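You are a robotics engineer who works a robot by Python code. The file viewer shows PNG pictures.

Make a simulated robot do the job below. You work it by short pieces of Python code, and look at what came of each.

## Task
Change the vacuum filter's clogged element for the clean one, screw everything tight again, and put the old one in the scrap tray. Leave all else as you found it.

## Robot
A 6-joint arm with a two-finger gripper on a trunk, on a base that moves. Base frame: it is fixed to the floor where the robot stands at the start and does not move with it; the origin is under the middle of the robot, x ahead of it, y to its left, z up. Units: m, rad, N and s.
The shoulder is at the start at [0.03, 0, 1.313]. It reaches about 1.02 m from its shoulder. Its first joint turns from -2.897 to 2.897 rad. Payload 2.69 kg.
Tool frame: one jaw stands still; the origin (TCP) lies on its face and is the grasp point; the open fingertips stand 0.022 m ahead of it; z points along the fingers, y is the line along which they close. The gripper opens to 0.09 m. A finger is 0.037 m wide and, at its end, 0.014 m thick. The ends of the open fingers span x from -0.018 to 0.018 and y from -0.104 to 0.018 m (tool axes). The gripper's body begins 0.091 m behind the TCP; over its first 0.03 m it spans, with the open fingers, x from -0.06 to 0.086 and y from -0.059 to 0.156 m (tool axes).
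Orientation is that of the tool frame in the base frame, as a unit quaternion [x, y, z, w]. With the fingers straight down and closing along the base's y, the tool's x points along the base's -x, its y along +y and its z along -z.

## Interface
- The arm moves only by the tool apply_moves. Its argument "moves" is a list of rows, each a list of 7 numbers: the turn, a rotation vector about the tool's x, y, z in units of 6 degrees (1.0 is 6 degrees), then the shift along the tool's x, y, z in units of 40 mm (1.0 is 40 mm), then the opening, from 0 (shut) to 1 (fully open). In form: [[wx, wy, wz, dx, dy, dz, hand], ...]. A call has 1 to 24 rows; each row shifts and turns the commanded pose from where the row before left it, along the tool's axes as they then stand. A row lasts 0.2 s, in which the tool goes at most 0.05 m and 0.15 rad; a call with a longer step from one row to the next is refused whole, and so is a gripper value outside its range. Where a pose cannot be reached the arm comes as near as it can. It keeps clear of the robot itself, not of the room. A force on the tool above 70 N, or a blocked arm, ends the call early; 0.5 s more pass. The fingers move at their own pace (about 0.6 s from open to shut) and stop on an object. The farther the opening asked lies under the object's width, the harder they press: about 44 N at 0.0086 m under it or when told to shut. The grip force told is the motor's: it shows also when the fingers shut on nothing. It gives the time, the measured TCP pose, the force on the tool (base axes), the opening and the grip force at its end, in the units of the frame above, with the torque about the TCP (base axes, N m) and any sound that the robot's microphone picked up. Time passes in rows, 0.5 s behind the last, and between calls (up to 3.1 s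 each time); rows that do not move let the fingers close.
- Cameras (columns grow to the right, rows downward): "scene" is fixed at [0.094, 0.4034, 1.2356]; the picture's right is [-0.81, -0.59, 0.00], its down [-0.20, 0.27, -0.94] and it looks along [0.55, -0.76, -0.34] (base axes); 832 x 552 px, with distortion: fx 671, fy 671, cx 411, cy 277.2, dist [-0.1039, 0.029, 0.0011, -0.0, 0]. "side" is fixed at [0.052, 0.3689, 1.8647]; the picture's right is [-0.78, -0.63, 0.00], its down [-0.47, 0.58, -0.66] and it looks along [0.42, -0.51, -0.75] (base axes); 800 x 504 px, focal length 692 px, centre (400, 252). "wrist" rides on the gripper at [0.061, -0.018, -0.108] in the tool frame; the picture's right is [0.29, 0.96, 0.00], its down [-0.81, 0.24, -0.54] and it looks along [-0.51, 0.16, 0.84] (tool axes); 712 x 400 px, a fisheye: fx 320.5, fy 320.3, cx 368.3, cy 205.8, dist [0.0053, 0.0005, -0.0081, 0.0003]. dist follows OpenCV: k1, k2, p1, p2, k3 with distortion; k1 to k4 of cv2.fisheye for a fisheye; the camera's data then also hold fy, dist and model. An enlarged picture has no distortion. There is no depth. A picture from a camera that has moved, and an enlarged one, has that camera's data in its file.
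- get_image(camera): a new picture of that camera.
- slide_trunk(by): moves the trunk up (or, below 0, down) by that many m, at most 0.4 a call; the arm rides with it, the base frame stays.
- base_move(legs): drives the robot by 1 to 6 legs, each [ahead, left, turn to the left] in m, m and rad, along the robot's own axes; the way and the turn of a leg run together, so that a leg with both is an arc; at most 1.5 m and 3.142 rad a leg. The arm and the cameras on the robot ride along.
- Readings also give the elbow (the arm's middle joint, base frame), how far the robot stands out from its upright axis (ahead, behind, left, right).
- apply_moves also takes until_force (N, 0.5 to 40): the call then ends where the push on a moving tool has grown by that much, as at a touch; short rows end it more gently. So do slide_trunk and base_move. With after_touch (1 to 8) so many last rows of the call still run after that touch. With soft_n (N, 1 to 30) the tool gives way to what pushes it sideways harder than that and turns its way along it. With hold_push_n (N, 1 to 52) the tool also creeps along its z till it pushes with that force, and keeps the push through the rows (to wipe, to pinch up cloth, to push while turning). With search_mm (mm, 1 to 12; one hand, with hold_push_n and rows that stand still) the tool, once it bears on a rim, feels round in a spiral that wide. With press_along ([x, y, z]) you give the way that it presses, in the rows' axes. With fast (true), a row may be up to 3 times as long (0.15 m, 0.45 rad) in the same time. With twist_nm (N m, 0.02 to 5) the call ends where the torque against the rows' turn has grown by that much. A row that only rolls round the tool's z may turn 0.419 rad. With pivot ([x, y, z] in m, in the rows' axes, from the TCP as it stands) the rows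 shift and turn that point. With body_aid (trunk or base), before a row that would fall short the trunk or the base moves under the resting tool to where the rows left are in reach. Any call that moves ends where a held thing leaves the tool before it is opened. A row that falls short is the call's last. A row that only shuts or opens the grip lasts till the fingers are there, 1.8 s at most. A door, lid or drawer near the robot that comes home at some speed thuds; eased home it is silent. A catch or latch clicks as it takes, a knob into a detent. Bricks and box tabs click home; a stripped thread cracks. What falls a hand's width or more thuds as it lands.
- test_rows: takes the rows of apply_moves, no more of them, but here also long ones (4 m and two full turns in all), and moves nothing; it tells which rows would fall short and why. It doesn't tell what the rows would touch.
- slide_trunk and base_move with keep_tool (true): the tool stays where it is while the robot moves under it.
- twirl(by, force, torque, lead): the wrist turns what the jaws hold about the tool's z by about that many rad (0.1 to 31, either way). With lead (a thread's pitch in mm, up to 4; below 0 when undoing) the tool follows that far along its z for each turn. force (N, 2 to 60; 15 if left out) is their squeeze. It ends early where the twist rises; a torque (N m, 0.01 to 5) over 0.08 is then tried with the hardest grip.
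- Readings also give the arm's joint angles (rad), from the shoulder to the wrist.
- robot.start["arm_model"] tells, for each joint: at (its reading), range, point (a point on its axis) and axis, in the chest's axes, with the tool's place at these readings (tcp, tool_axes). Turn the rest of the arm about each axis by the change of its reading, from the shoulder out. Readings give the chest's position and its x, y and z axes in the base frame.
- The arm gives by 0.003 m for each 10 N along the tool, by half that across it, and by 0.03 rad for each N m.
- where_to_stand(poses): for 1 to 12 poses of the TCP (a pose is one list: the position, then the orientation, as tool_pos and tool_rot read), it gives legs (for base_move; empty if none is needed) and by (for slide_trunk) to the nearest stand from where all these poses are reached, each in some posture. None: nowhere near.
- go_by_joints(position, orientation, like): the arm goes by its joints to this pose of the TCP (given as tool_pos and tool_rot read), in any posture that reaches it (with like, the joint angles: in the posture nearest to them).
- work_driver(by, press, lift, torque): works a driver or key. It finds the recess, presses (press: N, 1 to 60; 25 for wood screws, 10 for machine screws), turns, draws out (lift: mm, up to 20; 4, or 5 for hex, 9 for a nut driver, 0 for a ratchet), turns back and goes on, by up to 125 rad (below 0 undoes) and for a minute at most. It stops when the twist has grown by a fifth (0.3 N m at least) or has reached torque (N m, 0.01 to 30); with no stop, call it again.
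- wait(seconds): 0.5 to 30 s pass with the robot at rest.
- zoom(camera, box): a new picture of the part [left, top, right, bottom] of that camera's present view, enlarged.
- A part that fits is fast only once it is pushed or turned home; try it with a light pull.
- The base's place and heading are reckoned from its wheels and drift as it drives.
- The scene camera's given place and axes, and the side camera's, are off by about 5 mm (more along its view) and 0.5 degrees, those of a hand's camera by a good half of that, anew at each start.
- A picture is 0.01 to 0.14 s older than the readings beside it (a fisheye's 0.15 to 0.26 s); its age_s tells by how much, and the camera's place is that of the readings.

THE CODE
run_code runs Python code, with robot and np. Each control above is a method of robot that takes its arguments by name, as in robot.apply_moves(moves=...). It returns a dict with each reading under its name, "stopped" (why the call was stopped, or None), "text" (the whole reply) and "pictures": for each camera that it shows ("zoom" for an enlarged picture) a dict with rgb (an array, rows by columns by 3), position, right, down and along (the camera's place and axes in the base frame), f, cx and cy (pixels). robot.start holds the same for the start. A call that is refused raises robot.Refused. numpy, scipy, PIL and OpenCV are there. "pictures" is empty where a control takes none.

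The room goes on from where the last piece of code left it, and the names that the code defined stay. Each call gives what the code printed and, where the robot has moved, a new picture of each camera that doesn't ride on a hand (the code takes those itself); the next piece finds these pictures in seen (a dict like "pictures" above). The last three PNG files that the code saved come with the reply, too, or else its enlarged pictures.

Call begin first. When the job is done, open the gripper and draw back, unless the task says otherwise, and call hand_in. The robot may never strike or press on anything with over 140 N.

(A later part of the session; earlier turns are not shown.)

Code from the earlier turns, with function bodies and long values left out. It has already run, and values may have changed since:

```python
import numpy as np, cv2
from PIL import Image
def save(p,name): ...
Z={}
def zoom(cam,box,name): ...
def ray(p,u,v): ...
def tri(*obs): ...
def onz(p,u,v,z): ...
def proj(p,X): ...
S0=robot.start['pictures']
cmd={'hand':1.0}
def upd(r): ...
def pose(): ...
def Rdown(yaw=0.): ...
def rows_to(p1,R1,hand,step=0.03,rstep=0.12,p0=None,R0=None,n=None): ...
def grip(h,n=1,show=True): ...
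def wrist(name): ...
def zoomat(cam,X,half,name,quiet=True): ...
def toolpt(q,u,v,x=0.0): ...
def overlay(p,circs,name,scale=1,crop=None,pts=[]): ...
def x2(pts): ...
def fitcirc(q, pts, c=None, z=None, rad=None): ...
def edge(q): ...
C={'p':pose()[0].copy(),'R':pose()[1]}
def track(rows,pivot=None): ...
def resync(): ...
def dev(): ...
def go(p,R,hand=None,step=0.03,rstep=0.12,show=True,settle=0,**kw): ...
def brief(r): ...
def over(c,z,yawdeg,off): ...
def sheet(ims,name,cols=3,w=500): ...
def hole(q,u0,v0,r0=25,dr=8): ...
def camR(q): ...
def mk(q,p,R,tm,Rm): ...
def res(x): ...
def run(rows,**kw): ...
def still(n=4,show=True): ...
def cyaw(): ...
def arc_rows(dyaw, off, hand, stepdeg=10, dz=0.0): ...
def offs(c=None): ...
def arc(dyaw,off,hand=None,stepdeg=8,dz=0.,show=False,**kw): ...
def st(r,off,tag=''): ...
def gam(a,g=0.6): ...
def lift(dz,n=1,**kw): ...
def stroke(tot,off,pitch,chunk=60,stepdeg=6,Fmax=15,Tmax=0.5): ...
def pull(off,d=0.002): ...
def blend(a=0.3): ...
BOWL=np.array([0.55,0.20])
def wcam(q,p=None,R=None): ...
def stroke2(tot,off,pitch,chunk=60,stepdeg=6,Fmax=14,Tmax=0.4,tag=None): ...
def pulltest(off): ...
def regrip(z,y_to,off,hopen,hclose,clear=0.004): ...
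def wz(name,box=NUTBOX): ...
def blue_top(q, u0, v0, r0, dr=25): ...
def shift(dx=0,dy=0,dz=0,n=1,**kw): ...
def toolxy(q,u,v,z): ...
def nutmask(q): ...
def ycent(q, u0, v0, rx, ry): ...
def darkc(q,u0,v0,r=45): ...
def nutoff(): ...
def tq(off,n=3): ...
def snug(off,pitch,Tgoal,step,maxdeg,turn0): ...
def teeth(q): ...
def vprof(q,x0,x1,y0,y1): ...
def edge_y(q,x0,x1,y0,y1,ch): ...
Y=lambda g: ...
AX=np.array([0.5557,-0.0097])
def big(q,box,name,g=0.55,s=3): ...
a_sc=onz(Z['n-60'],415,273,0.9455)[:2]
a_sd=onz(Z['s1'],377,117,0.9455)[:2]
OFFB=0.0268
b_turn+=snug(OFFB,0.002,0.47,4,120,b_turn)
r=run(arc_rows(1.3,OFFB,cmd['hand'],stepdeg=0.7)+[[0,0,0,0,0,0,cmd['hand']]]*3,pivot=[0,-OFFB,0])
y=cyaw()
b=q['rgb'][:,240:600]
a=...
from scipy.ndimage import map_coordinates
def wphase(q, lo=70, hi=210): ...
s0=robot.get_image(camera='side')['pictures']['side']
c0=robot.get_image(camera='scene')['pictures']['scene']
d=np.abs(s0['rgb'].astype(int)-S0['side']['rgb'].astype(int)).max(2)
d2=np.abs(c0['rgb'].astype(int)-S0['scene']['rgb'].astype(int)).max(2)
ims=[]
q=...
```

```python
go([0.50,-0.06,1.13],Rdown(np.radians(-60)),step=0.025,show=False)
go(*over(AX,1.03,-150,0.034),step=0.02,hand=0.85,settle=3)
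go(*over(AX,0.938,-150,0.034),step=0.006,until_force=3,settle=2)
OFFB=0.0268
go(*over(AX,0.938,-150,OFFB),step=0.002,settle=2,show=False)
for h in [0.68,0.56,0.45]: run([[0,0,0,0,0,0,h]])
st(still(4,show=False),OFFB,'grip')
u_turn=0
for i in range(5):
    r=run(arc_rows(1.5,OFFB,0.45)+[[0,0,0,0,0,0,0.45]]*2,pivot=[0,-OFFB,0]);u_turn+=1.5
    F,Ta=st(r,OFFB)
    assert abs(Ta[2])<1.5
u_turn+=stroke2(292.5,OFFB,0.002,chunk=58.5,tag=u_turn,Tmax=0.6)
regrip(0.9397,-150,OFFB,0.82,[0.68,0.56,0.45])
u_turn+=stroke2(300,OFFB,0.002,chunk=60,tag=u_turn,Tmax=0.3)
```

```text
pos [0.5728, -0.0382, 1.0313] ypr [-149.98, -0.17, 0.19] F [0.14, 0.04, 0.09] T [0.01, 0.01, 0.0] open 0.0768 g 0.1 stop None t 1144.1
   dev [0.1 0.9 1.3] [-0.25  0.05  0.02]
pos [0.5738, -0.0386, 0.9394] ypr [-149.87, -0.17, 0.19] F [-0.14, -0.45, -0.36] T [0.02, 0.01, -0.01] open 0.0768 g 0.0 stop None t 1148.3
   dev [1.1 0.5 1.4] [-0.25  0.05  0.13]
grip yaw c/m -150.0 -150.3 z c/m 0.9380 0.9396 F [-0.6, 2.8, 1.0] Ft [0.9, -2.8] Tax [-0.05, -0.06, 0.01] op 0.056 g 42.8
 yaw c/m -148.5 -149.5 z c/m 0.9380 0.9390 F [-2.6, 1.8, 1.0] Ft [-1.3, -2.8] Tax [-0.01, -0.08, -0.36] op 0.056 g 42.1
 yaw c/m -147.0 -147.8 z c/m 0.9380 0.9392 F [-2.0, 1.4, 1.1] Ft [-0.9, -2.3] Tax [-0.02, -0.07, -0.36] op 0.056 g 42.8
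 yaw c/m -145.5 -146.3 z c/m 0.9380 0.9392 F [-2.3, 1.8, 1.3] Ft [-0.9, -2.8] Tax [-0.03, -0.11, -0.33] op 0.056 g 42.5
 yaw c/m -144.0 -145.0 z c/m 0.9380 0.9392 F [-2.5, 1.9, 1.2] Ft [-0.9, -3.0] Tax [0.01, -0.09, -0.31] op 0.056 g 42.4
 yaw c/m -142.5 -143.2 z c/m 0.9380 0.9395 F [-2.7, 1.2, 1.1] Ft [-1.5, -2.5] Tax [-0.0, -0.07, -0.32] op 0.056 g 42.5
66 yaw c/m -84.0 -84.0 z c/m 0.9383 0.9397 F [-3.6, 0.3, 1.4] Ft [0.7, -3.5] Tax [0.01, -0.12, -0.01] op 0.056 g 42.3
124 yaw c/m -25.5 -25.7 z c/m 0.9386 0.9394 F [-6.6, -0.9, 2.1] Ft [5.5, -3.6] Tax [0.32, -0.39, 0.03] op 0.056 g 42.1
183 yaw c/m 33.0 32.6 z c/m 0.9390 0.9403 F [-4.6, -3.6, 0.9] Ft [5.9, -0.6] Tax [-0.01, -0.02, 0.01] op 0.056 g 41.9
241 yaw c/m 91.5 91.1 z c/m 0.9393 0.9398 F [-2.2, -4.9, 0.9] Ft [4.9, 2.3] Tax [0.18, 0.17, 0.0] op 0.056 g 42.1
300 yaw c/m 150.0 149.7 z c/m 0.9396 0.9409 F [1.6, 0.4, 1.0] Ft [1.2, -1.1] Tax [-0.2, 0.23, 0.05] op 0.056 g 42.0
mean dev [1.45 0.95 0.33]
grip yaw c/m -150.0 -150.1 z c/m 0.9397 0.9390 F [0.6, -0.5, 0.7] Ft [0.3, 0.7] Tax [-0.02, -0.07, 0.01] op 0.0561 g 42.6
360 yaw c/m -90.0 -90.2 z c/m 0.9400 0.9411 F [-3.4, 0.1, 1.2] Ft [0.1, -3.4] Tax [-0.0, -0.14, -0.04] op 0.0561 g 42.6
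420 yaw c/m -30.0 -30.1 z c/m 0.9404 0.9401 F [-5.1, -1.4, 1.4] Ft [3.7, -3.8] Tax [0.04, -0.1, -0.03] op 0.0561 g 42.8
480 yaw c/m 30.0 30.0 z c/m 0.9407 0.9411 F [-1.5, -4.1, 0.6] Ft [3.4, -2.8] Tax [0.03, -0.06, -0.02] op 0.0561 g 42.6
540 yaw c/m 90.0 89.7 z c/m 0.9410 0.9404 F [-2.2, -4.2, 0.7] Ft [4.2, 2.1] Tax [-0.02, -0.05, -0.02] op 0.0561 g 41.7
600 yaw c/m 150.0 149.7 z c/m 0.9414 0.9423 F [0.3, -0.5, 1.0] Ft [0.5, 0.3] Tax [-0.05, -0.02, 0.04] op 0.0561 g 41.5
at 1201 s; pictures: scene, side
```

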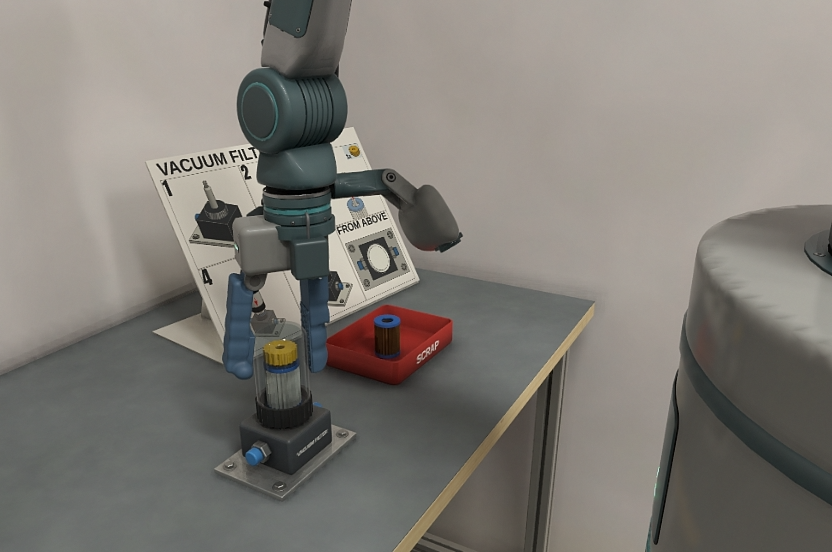

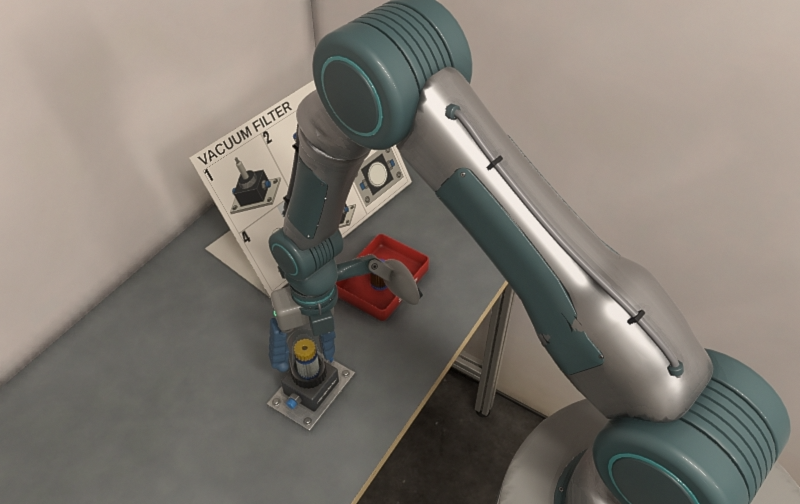

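```python
C['p']=C['p']+np.array([0.0006,0.0004,0])
regrip(0.9414,-150,OFFB,0.82,[0.68,0.56,0.45])
u_turn+=stroke2(300,OFFB,0.002,chunk=60,tag=u_turn,Tmax=0.3)
regrip(0.9440,-80,OFFB,0.82,[0.68,0.56,0.45])
u_turn+=stroke2(230,OFFB,0.002,chunk=46,tag=u_turn,Tmax=0.3)
wi=[wrist('w')['rgb'][60:340,130:430]]
for i in range(7):
    r=lift(0.001 if i<4 else 0.004,1 if i<4 else 3);r=still(4,show=False);F,_=st(r,OFFB,'lift')
    if F[2]<-6 or r['opening']<0.054: break
wi.append(wrist('w')['rgb'][60:340,130:430])
sheet(wi,'sheet',cols=2,w=600)
q=zoomat('scene',[0.556,-0.01,0.935],75,'b1')
```

```text
mean dev [ 0.05  1.05 -0.25]
grip yaw c/m -150.0 -150.2 z c/m 0.9414 0.9412 F [-0.9, 3.3, 1.3] Ft [0.8, -3.3] Tax [0.0, -0.09, 0.03] op 0.0565 g 42.6
660 yaw c/m -90.0 -90.1 z c/m 0.9417 0.9419 F [-2.9, -0.5, 1.3] Ft [-0.5, -2.9] Tax [-0.04, -0.11, -0.02] op 0.0565 g 42.6
720 yaw c/m -30.0 -30.2 z c/m 0.9421 0.9422 F [-2.8, -3.2, 0.6] Ft [0.9, -4.2] Tax [0.03, -0.03, -0.04] op 0.0565 g 42.4
780 yaw c/m 30.0 30.1 z c/m 0.9424 0.9431 F [0.5, -2.6, -0.1] Ft [0.9, -2.5] Tax [-0.01, -0.01, 0.0] op 0.0565 g 42.1
840 yaw c/m 90.0 89.9 z c/m 0.9427 0.9422 F [1.6, -1.9, 0.7] Ft [1.9, -1.7] Tax [-0.01, 0.03, 0.04] op 0.0558 g 42.4
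900 yaw c/m 150.0 150.0 z c/m 0.9431 0.9439 F [0.2, -0.1, 0.7] Ft [0.2, -0.1] Tax [-0.03, -0.05, 0.02] op 0.0558 g 42.5
mean dev [-0.7   0.32  0.6 ]
grip yaw c/m -80.0 -80.2 z c/m 0.9440 0.9435 F [-1.8, 1.6, 0.8] Ft [1.9, -1.5] Tax [0.07, -0.08, 0.02] op 0.0575 g 43.1
946 yaw c/m -34.0 -34.4 z c/m 0.9443 0.9445 F [-3.1, 0.6, 0.9] Ft [2.9, -1.2] Tax [0.02, -0.06, -0.0] op 0.0575 g 43.2
992 yaw c/m 12.0 11.7 z c/m 0.9445 0.9455 F [-2.3, -2.6, 0.5] Ft [2.8, -2.1] Tax [0.01, -0.02, -0.05] op 0.0575 g 43.1
1038 yaw c/m 58.0 57.7 z c/m 0.9448 0.9451 F [-2.4, -2.8, 1.1] Ft [3.7, 0.5] Tax [-0.0, 0.02, -0.0] op 0.0575 g 43.4
1084 yaw c/m 104.0 103.8 z c/m 0.9450 0.9450 F [-1.2, -1.2, 0.7] Ft [0.9, 1.5] Tax [-0.04, 0.07, 0.03] op 0.0575 g 43.3
1130 yaw c/m 150.0 149.8 z c/m 0.9453 0.9445 F [0.4, -0.2, 0.5] Ft [0.5, -0.0] Tax [-0.0, -0.04, -0.02] op 0.0575 g 42.2
lift yaw c/m 150.0 149.8 z c/m 0.9463 0.9472 F [0.6, -0.2, -0.6] Ft [0.6, -0.1] Tax [-0.04, -0.02, -0.02] op 0.0575 g 42.1
lift yaw c/m 150.0 149.8 z c/m 0.9473 0.9477 F [1.0, 0.1, -0.9] Ft [0.9, -0.6] Tax [-0.01, -0.06, 0.01] op 0.0575 g 43.3
lift yaw c/m 150.0 149.7 z c/m 0.9483 0.9493 F [0.8, -0.4, -0.6] Ft [0.9, -0.0] Tax [-0.05, -0.04, 0.02] op 0.0575 g 43.1
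lift yaw c/m 150.0 149.9 z c/m 0.9493 0.9505 F [1.3, -0.0, -1.0] Ft [1.1, -0.6] Tax [-0.01, -0.04, -0.0] op 0.0575 g 42.2
lift yaw c/m 150.0 149.9 z c/m 0.9533 0.9540 F [0.1, 0.1, -0.7] Ft [0.0, -0.1] Tax [0.01, 0.0, 0.01] op 0.0575 g 43.2
lift yaw c/m 150.0 149.9 z c/m 0.9573 0.9563 F [0.0, -0.1, -0.7] Ft [0.1, 0.1] Tax [-0.0, 0.02, -0.01] op 0.0575 g 42.9
lift yaw c/m 150.0 149.9 z c/m 0.9613 0.9615 F [0.2, 0.2, -0.6] Ft [0.1, -0.2] Tax [0.01, 0.02, -0.01] op 0.0575 g 43.2
at 1273 s; pictures: scene, side, w.png, sheet.png, b1.png
```

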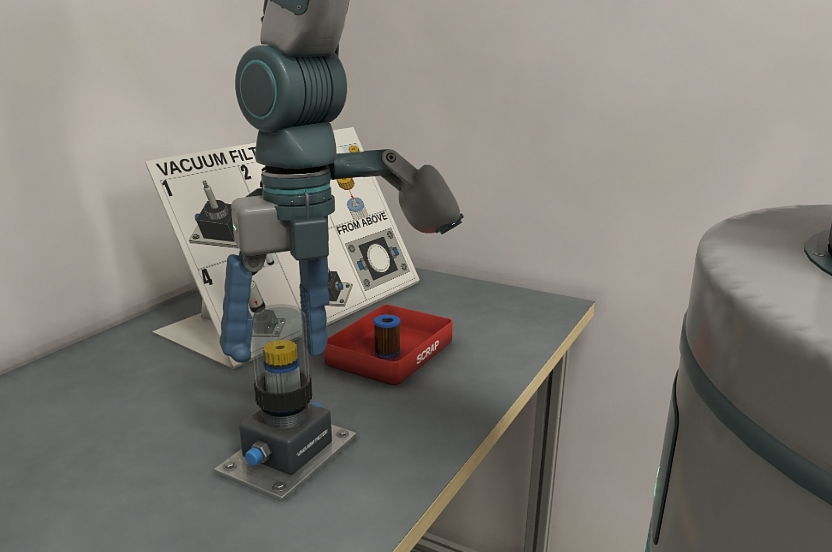

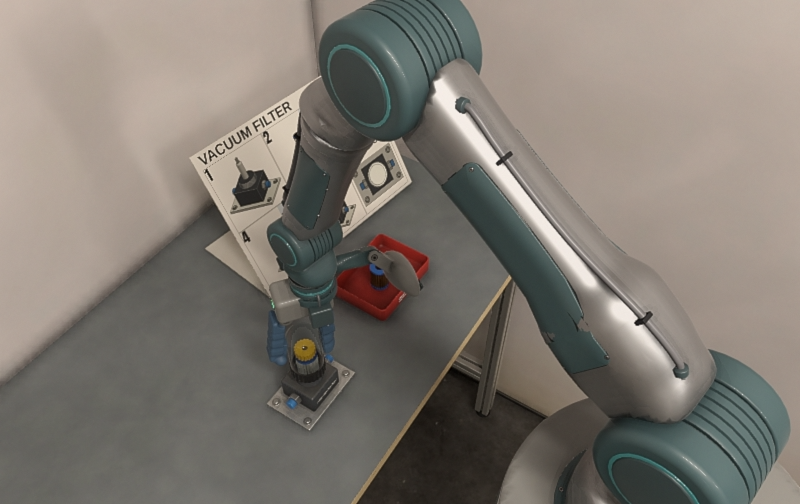

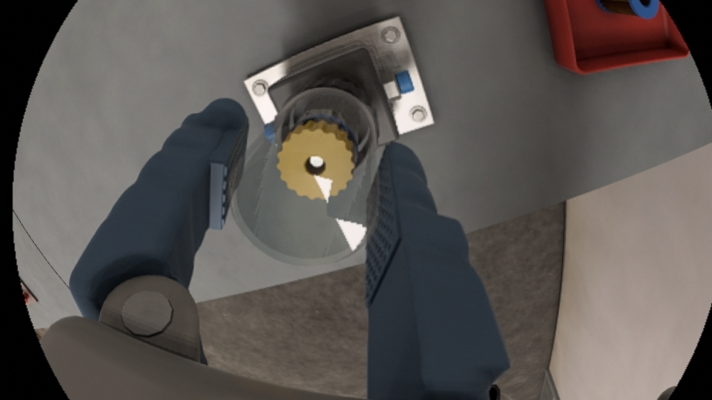

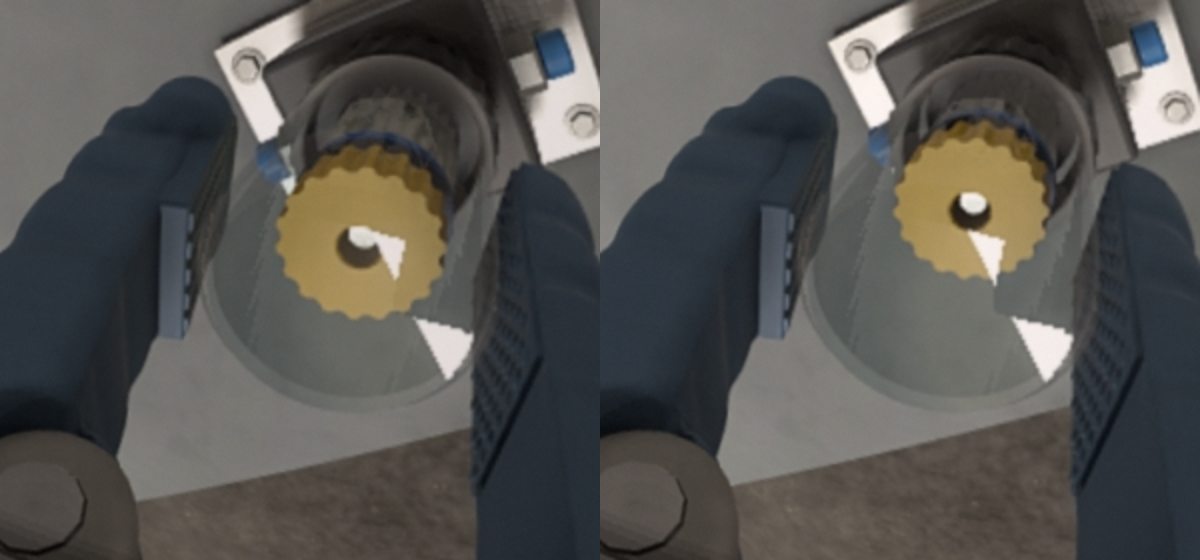

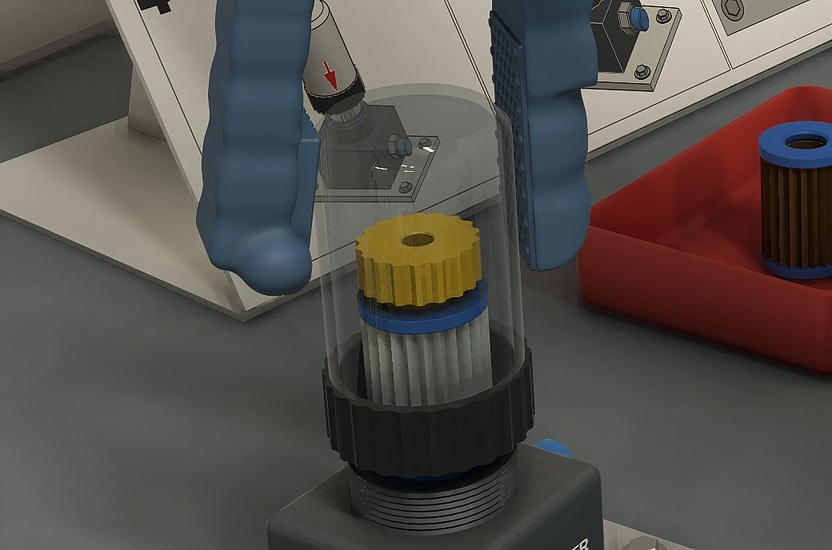

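```python
for i in range(4):
    r=lift(0.021,8);r=still(2,show=False);F,_=st(r,OFFB,'lift')
    assert F[2]>-4 and r['opening']>0.054
go(*over(BOWL,1.045,150,0.0272),step=0.012,show=False)
go(*over(BOWL,0.902,150,0.0272),step=0.008,settle=2)
r=go(*over(BOWL,0.884,150,0.0272),step=0.001,until_force=2.5,show=False)
F,_=st(still(4,show=False),0.0272,str(r['stopped'])[:20])
for i in range(4):
    if F[2]>0.5: break
    lift(-0.0006);F,_=st(still(4,show=False),0.0272)
assert F[2]>0.5
BOWL_Z=C['p'][2]+F[2]*0.0003
for h in [0.6,0.65,0.8]: run([[0,0,0,0,0,0,h]])
st(still(3,show=False),0.0272)
go(*over(BOWL,C['p'][2],150,0.033),step=0.002,show=False)
go(*over(BOWL,0.97,150,0.033),step=0.01,settle=3)
q=wz('wbowl3',[250,50,400,200])
go(*over(BOWL,1.03,150,0.033),step=0.02,show=False)
go(*over(AX,1.03,140,0.023),step=0.02,hand=0.6,settle=3)
```

```text
lift yaw c/m 150.0 149.9 z c/m 0.9823 0.9819 F [0.1, -0.0, -0.7] Ft [0.1, -0.0] Tax [-0.01, 0.01, -0.03] op 0.0575 g 43.0
lift yaw c/m 150.0 149.9 z c/m 1.0033 1.0017 F [-0.2, -0.2, -0.6] Ft [-0.0, 0.3] Tax [0.0, -0.03, 0.03] op 0.0575 g 42.7
lift yaw c/m 150.0 149.9 z c/m 1.0243 1.0219 F [0.2, 0.1, -0.6] Ft [0.1, -0.2] Tax [0.0, -0.03, 0.0] op 0.0575 g 42.8
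lift yaw c/m 150.0 149.9 z c/m 1.0453 1.0440 F [-0.2, 0.3, -0.5] Ft [-0.3, -0.2] Tax [-0.01, 0.02, -0.02] op 0.0575 g 42.4
pos [0.538, 0.1764, 0.9012] ypr [149.87, -0.19, 0.17] F [0.5, -0.37, -1.07] T [0.0, 0.02, 0.02] open 0.0575 g 42.5 stop None t 1291.8
   dev [ 1.6 -0.  -0.8] [-0.05  0.25 -0.13]
stopped in row 14: t yaw c/m 150.0 149.9 z c/m 0.8913 0.8915 F [-0.0, 0.2, -0.8] Ft [-0.1, -0.2] Tax [-0.05, -0.02, -0.03] op 0.0575 g 42.8
 yaw c/m 150.0 149.9 z c/m 0.8907 0.8914 F [-0.6, -0.7, 1.3] Ft [-0.2, 0.9] Tax [-0.04, -0.01, 0.03] op 0.0575 g 42.6
 yaw c/m 150.0 149.9 z c/m 0.8907 0.8899 F [0.2, -0.2, 0.2] Ft [0.3, 0.1] Tax [-0.02, 0.03, 0.01] op 0.0724 g 0.0
pos [0.5341, 0.1717, 0.9686] ypr [149.87, 0.22, -0.06] F [0.1, 0.0, 0.28] T [0.0, 0.02, 0.0] open 0.0724 g 0.1 stop None t 1303.3
   dev [ 0.6  0.3 -1.4] [-0.06 -0.22 -0.13]
pos [0.5412, -0.0273, 1.0304] ypr [139.5, -0.03, 0.25] F [0.25, -0.11, 0.24] T [0.0, 0.01, 0.01] open 0.0543 g 0.2 stop None t 1307.6
   dev [0.3 0.  0.4] [-0.18  0.19 -0.5 ]
at 1308 s; pictures: scene, side, wbowl3.png
```

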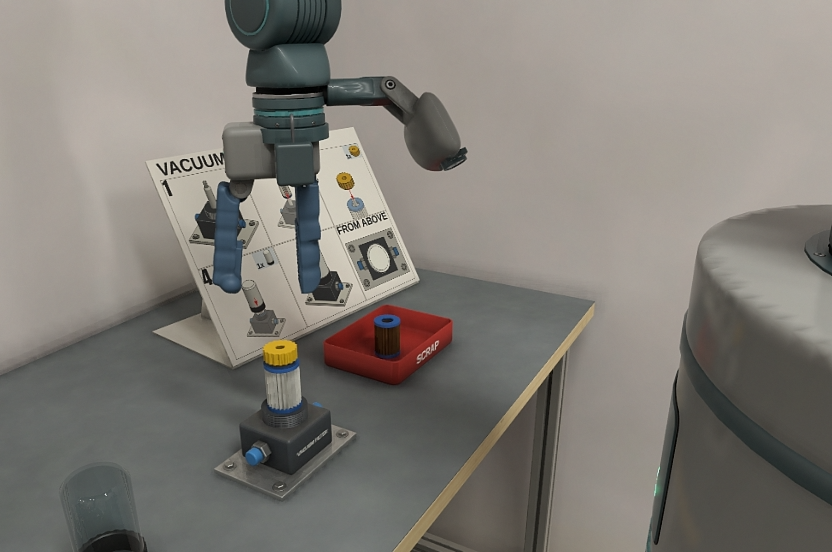

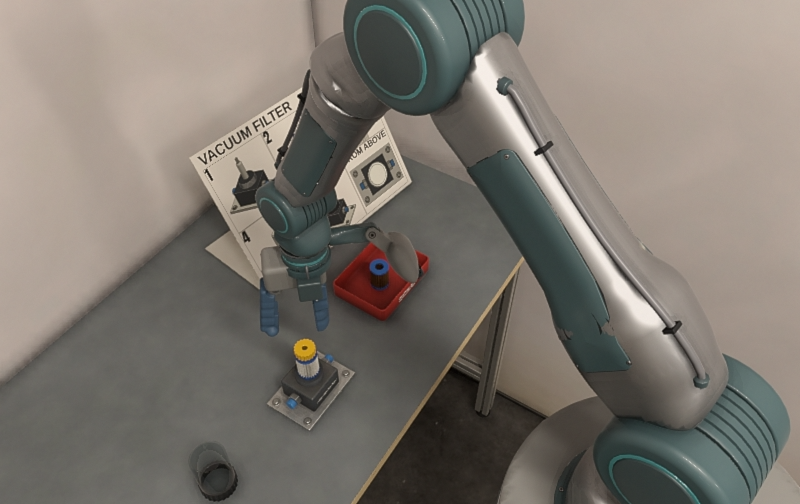

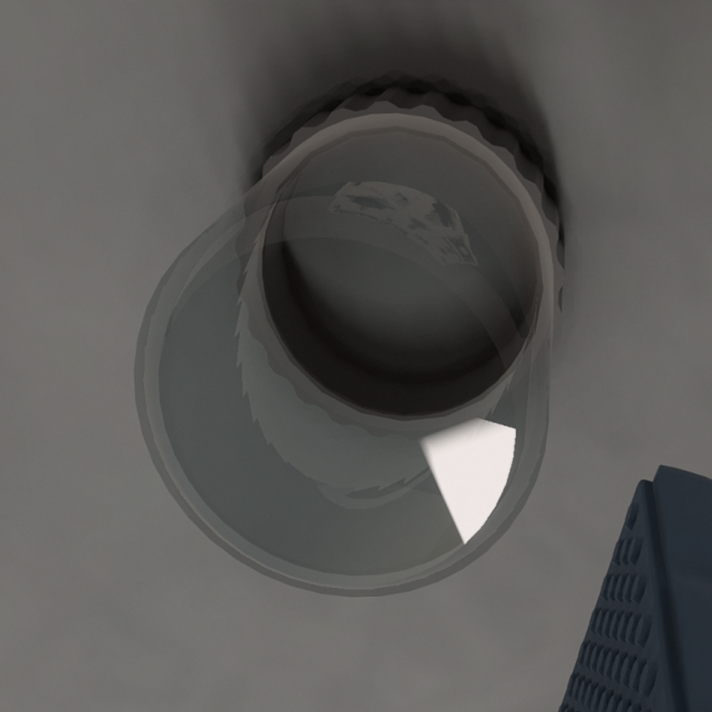

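```python
def wphase(q,a0=108,a1=168):
    g=cv2.GaussianBlur(q['rgb'].astype(np.float32),(0,0),0.6);c=a_sc
    a=np.radians(np.linspace(a0,a1,151));zz=np.arange(0.9305,0.9365,0.00002);E=[]
    for t in a:
        uv=proj(q,np.stack([c[0]+0.017*np.cos(t)+0*zz,c[1]+0.017*np.sin(t)+0*zz,zz],1))
        val=map_coordinates(g[...,0],[uv[:,1],uv[:,0]],order=1);d=np.clip(np.gradient(val),0,None)**4;E.append((zz*d).sum()/d.sum())
    E=np.array(E);A_=np.stack([np.ones_like(a),a-a.mean(),np.cos(18*a),np.sin(18*a)],1);x=np.linalg.lstsq(A_,E,rcond=None)[0]
    return round(float(np.degrees(np.arctan2(x[3],x[2]))/18),2),round(float(x[0]*1000),3)
for nm in('f1','f5','n-60','n120','n2','f7','fin'): print(nm,wphase(Z[nm]))
AX=np.array([0.5559,-0.0095]);OFFN=0.0162
go(*over(AX,1.0,155,0.023),step=0.02,show=False)
go(*over(AX,0.9558,155,0.023),step=0.004,until_force=3,settle=2)
go(*over(AX,0.9558,155,OFFN),step=0.002,settle=2,show=False)
def nph(): return wphase(zoomat('scene',[0.556,-0.01,0.945],40,'n5'))
print('before grip',nph())
for h in [0.40,0.36,0.30,0.0]: run([[0,0,0,0,0,0,h]])
st(still(4,show=False),OFFN,'grip');print(nph())
def nstep(n,step,Tmax):
    for i in range(n):
        r=run(arc_rows(-step,OFFN,0.0,stepdeg=1),pivot=[0,-OFFN,0])
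        p,R=pose();T0=(np.array(r['ft_torque'])+np.cross(R.apply([0,OFFN,0]),r['contact_force']))[2]
        T_,F,r2=tq(OFFN,3)
        ex=[l for l in (r['text']+'\n'+r2['text']).split('\n') if not l.startswith(('clock','tool_pos','tool_rot','contact_force','ft_torque','opening','grasp_force','joint angles','elbow','trunk travel','robot x','stands out','chest ','at ','mean force','joints allow'))]
        print('yaw %.1f T0 %.2f Tz %.3f'%(cyaw(),T0,T_[2]),F.round(1),r2['opening'],r2['grasp_force'],nph(),*ex)
        if T_[2]>Tmax or T0>Tmax+0.1 or ex: break
nstep(24,1.0,0.28)
```

```text
f1 (8.82, 933.895)
f5 (8.85, 933.857)
n-60 (8.9, 933.844)
n120 (8.93, 933.82)
n2 (-8.53, 933.759)
f7 (5.79, 933.732)
fin (5.78, 933.778)
pos [0.5465, -0.0291, 0.9558] ypr [154.71, -0.22, 0.05] F [-0.06, -0.24, -0.06] T [0.01, -0.04, 0.02] open 0.0543 g 0.1 stop None t 1311.6
   dev [0.3 1.2 0. ] [ 0.05  0.22 -0.29]
before grip (5.85, 933.752)
grip yaw c/m 155.0 154.8 z c/m 0.9558 0.9555 F [1.4, 0.6, 0.9] Ft [1.0, -1.1] Tax [-0.05, 0.05, 0.05] op 0.0311 g 42.4
(5.87, 933.752)
yaw 154.0 T0 0.46 Tz 0.151 [ 0.4 -0.3 -0.6] 0.0311 42.4 (4.99, 933.748)
at 1319 s; pictures: scene, side, n5.png
```

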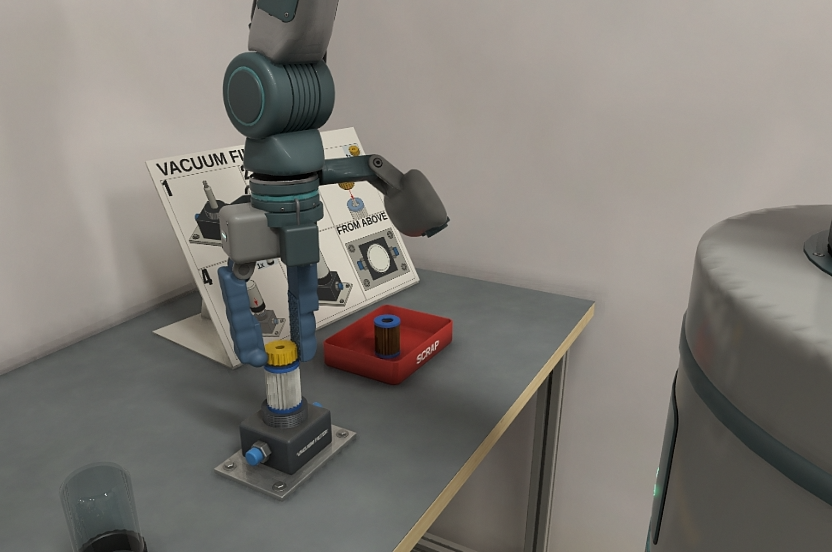

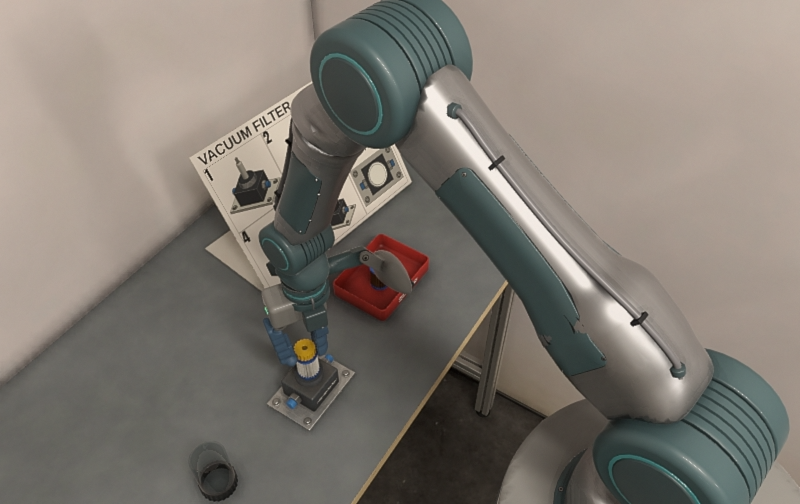

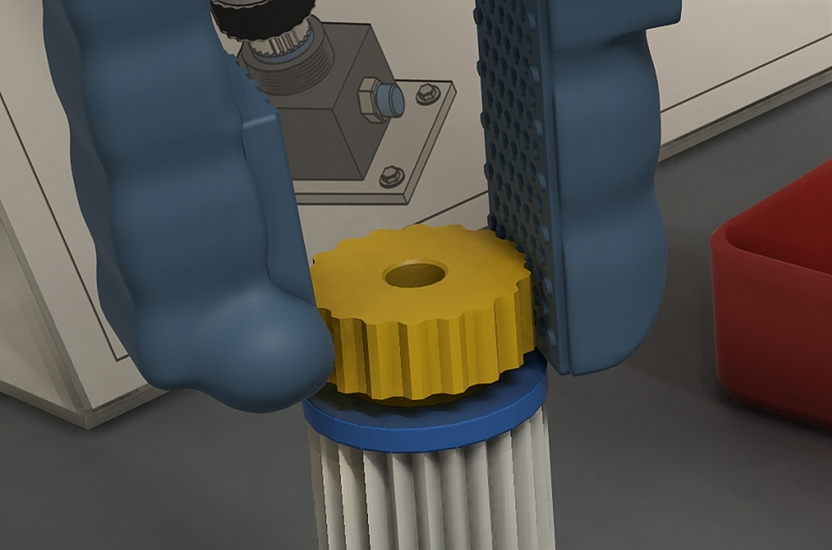

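```python
def tz(r):
    p,R=pose();return round(float((np.array(r['ft_torque'])+np.cross(R.apply([0,OFFN,0]),r['contact_force']))[2]),2)
def nstep(n,step,Tmax,Tpk):
    for i in range(n):
        rs=[run(arc_rows(-step,OFFN,0.0,stepdeg=1),pivot=[0,-OFFN,0])]+[run([[0,0,0,0,0,0,0.0]]) for k in range(4)]
        Ts=[tz(r) for r in rs]
        ex=[l for r in rs for l in r['text'].split('\n') if not l.startswith(('clock','tool_pos','tool_rot','contact_force','ft_torque','opening','grasp_force','joint angles','elbow','trunk travel','robot x','stands out','chest ','at ','mean force','joints allow'))]
        print('yaw %.1f'%cyaw(),Ts,rs[0]['ft_torque'],rs[0]['contact_force'],rs[-1]['opening'],nph(),*ex)
        if np.mean(Ts[1:])>Tmax or Ts[0]>Tpk or ex: break
print([tz(run([[0,0,0,0,0,0,0.0]])) for k in range(6)])
nstep(10,0.5,0.28,0.5)
```

```text
[0.1, 0.15, 0.15, 0.14, 0.13, 0.17]
yaw 153.5 [0.22, 0.11, 0.12, 0.09, 0.04] [-0.01, -0.1, 0.22] [0.0, -0.5, 0.6] 0.0311 (4.46, 933.749)
yaw 153.0 [0.39, 0.34, 0.15, 0.15, 0.09] [-0.09, -0.01, 0.37] [1.2, -0.4, 0.5] 0.0311 (3.61, 933.743)
yaw 152.5 [0.27, 0.27, 0.17, 0.16, 0.18] [-0.07, 0.04, 0.25] [1.5, 0.3, -0.9] 0.0311 (3.2, 933.74)
yaw 152.0 [0.25, 0.25, 0.2, 0.15, 0.16] [-0.04, 0.08, 0.22] [1.9, 0.1, 0.7] 0.0311 (2.63, 933.735)
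yaw 151.5 [0.26, 0.23, 0.22, 0.26, 0.09] [0.07, -0.08, 0.21] [2.6, -2.0, -0.2] 0.0311 (2.01, 933.729)
yaw 151.0 [0.25, 0.23, 0.2, 0.18, 0.08] [-0.25, 0.26, 0.18] [4.2, -1.8, -0.3] 0.0311 (1.45, 933.727)
yaw 150.5 [0.21, 0.14, 0.15, 0.12, 0.16] [-0.28, 0.27, 0.16] [3.1, -0.4, 1.3] 0.0311 (0.99, 933.723)
yaw 150.0 [0.38, 0.3, 0.29, 0.22, 0.14] [-0.19, 0.25, 0.31] [3.6, -2.1, 0.6] 0.0311 (0.15, 933.723)
yaw 149.5 [0.1, 0.11, 0.16, 0.12, 0.11] [-0.27, 0.16, 0.05] [3.3, -0.9, 0.3] 0.0311 (-0.13, 933.719)
yaw 149.0 [0.43, 0.32, 0.17, 0.2, 0.14] [-0.14, 0.16, 0.37] [3.7, -1.6, 0.8] 0.0311 (-0.9, 933.722)
at 1336 s; pictures: scene, side, n5.png
```

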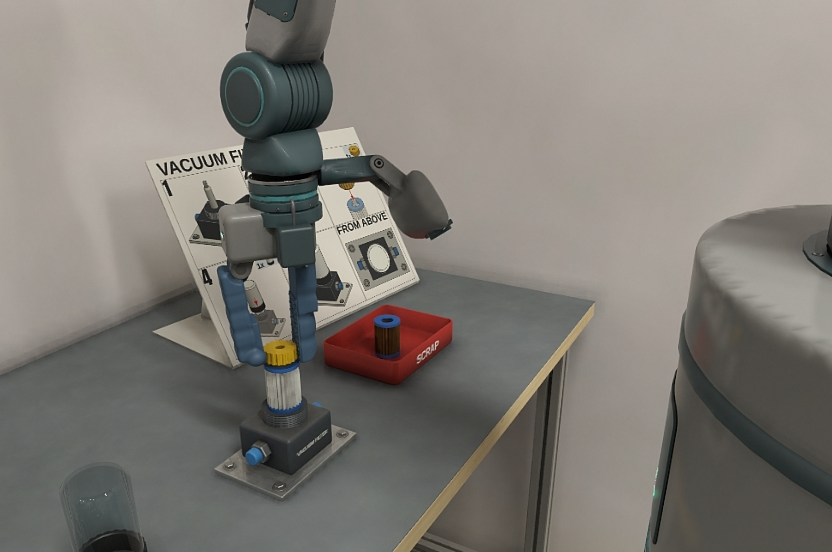

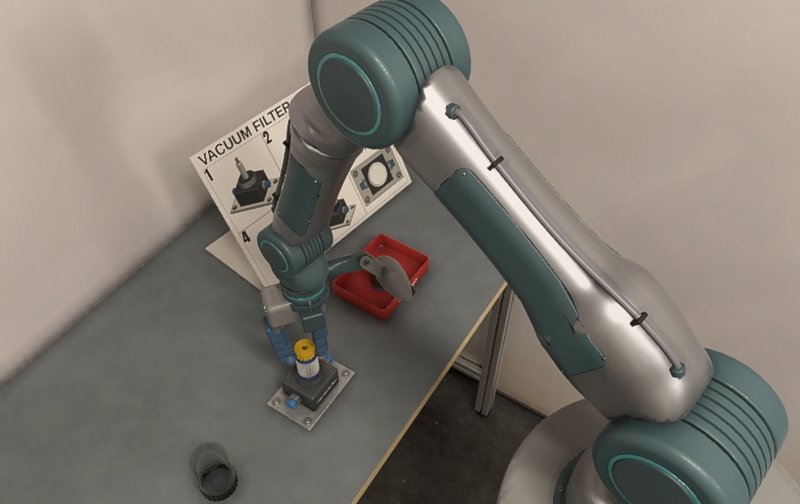

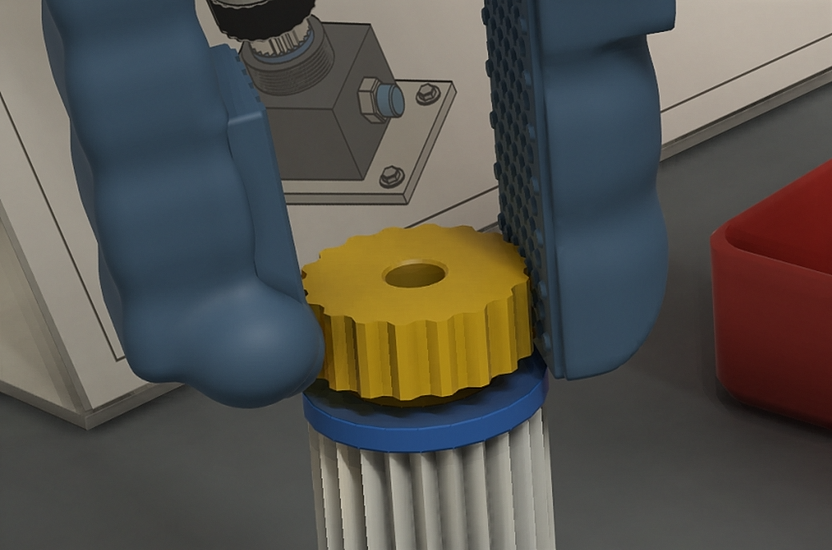

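```python
y=cyaw()
for h in [0.37,0.6]: run([[0,0,0,0,0,0,h]])
still(2,show=False)
go(*over(AX,0.9558,y,0.022),show=False,step=0.002)
go(*over(AX,1.03,y,0.022),show=False,step=0.008,settle=2)
print('after release',nph())
go(*over(BOWL,1.03,150,0.033),step=0.02,hand=0.8,show=False)
go(*over(BOWL,0.97,150,0.033),step=0.01,settle=4)
q=wz('wbowl4',[250,50,400,200])
sheet([Z['wbowl3']['rgb'],q['rgb']],'sheet',cols=2,w=712)
a=cv2.cvtColor(Z['wbowl3']['rgb'],cv2.COLOR_RGB2GRAY)[60:600,120:590].astype(np.float32);b=cv2.cvtColor(q['rgb'],cv2.COLOR_RGB2GRAY)[60:600,120:590].astype(np.float32)
print(cv2.phaseCorrelate(np.minimum(a,110),np.minimum(b,110),cv2.createHanningWindow(a.shape[::-1],cv2.CV_32F)),BOWL_Z)
```

```text
after release (-0.97, 933.663)
pos [0.5336, 0.1715, 0.9707] ypr [149.73, 0.03, 0.11] F [-0.01, 0.27, 0.08] T [0.01, -0.02, 0.01] open 0.0716 g 0.2 stop None t 1347.9
   dev [0.1 0.1 0.7] [-0.11  0.03 -0.27]
((1.8209326629994393, 0.29581542412802264), 0.8499957335436785) 0.891093736842105
at 1348 s; pictures: scene, side, n5.png, wbowl4.png, sheet.png
```

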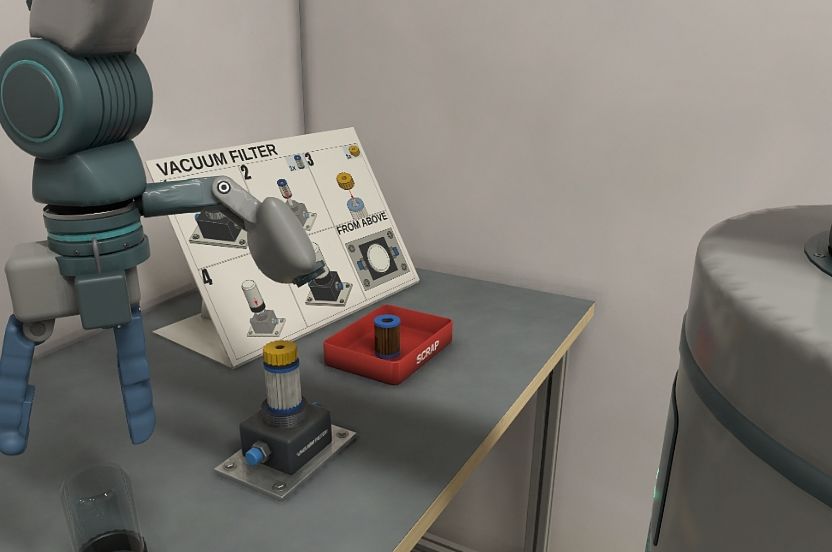

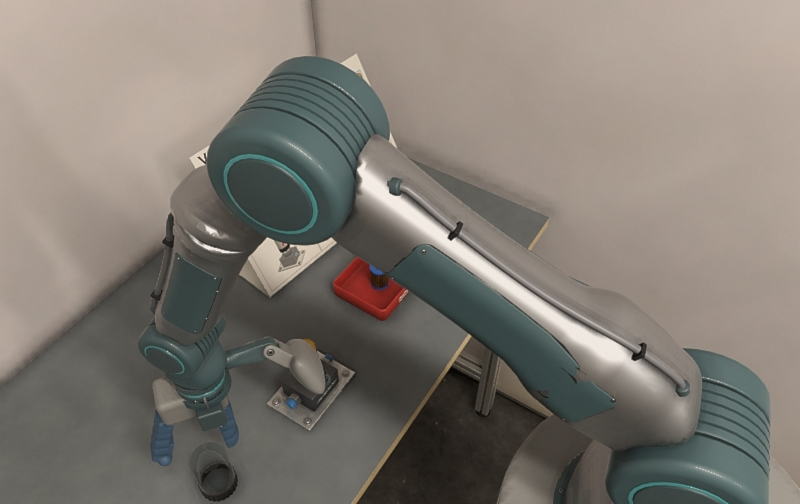

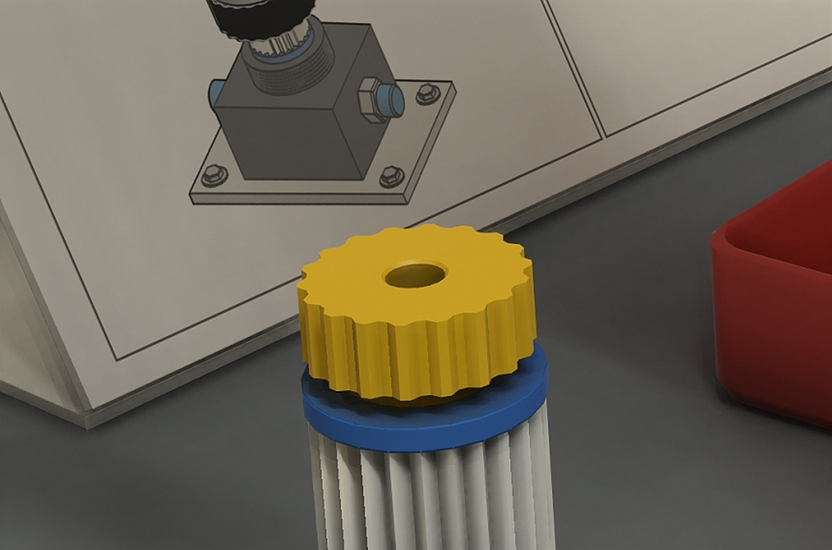

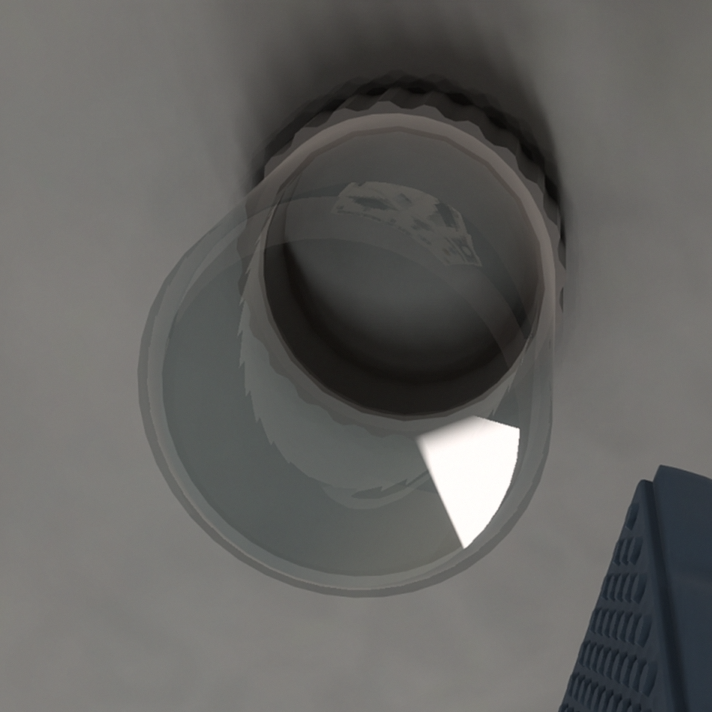

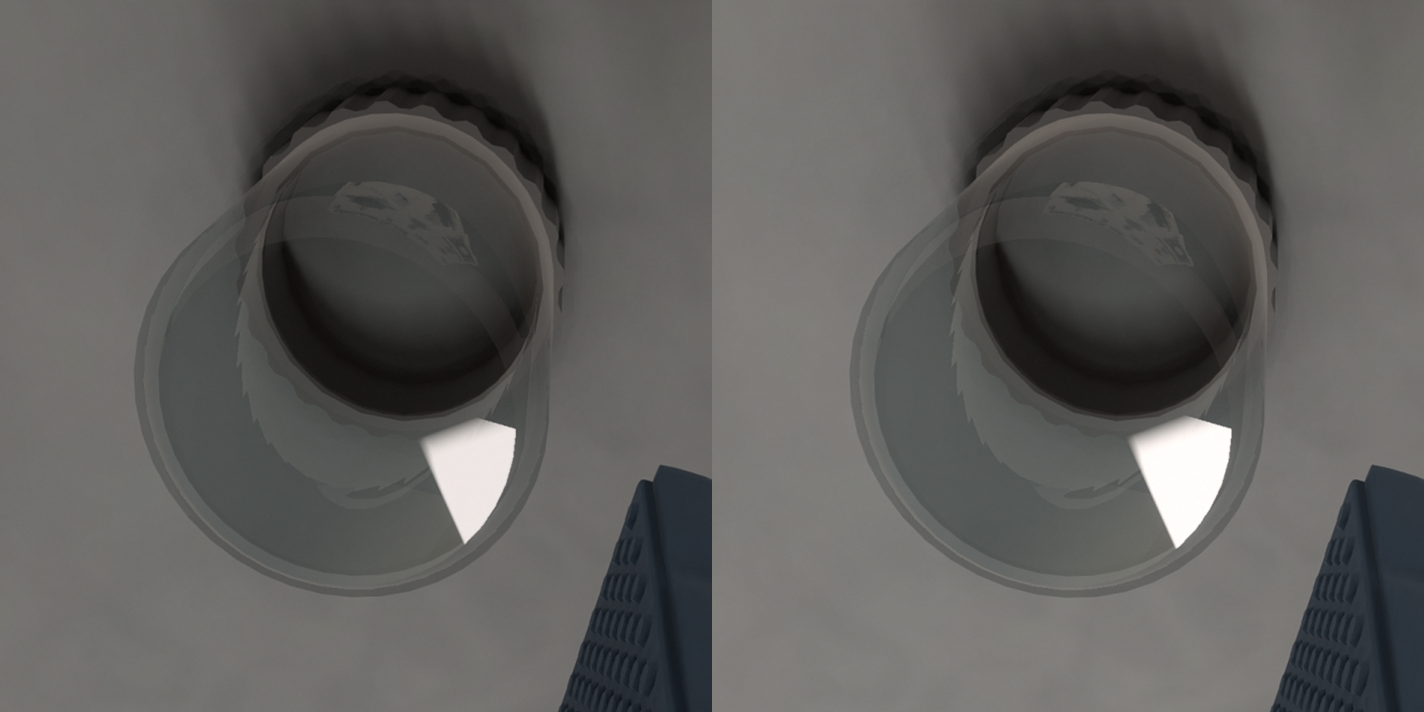

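```python
go(*over(BOWL,0.891,150,0.033),step=0.005,until_force=3,settle=2,show=False)
go(*over(BOWL,0.891,150,0.0276),step=0.001,settle=3,show=False)
for h in [0.70,0.65,0.62,0.56,0.45]: run([[0,0,0,0,0,0,h]]);still(1,show=False)
st(still(3,show=False),0.0272,'grip')
w0=wrist('w')['rgb'][60:340,130:430]
go(C['p']+[0,0,0.008],C['R'],step=0.002,settle=3,show=False)
r=upd(robot.wait(seconds=4));F,_=st(r,0.0272)
w1=wrist('w')['rgb'][60:340,130:430]
assert r['opening']>0.055 and F[2]<-0.3
go(*over(BOWL,1.045,150,0.0272),step=0.01,show=False)
AX=np.array([0.5557,-0.0097])
r=go(*over(AX,1.045,150,0.0272),step=0.012,settle=3)
assert r['opening']>0.055
go(*over(AX,0.961,150,0.0272),step=0.004,until_force=3,settle=4)
w2=wrist('w')['rgb'][60:340,130:430]
sheet([w0,w1,w2],'sheet',cols=3,w=500)
zoomat('scene',[0.556,-0.01,0.89],38,'b2');zoomat('side',[0.556,-0.01,0.89],42,'b3')
for nm,a in(('b2',a_sc),('b3',a_sd)):
    q=dict(Z[nm]);q['rgb']=gam(q['rgb'],0.55)
    overlay(q,[([a[0],a[1],0.8880],0.029),([a[0],a[1],0.9080],0.029)],'ov'+nm,scale=2,crop=(180,50,660,500))
sheet([w0,w1,w2],'sheet',cols=3,w=500)
```

```text
grip yaw c/m 150.0 149.7 z c/m 0.8910 0.8904 F [0.1, -0.0, 1.4] Ft [0.1, -0.0] Tax [-0.05, 0.03, 0.01] op 0.0576 g 40.9
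 yaw c/m 150.0 149.7 z c/m 0.8990 0.8989 F [-0.0, 0.0, -0.7] Ft [-0.0, -0.0] Tax [0.01, 0.02, 0.01] op 0.0576 g 40.4
pos [0.5418, -0.0325, 1.0438] ypr [149.73, 0.17, 0.19] F [-0.07, -0.12, -0.74] T [-0.03, 0.04, -0.03] open 0.0576 g 40.2 stop None t 1372.9
   dev [-0.3  0.8 -1.2] [-0.25 -0.05 -0.27]
pos [0.5436, -0.033, 0.961] ypr [149.73, 0.17, 0.19] F [0.04, -0.05, -0.91] T [-0.04, -0.02, 0.0] open 0.0576 g 40.3 stop None t 1378.5
   dev [1.5 0.3 0. ] [-0.25 -0.05 -0.27]
at 1379 s; pictures: scene, side, ovb2.png, ovb3.png, sheet.png
```

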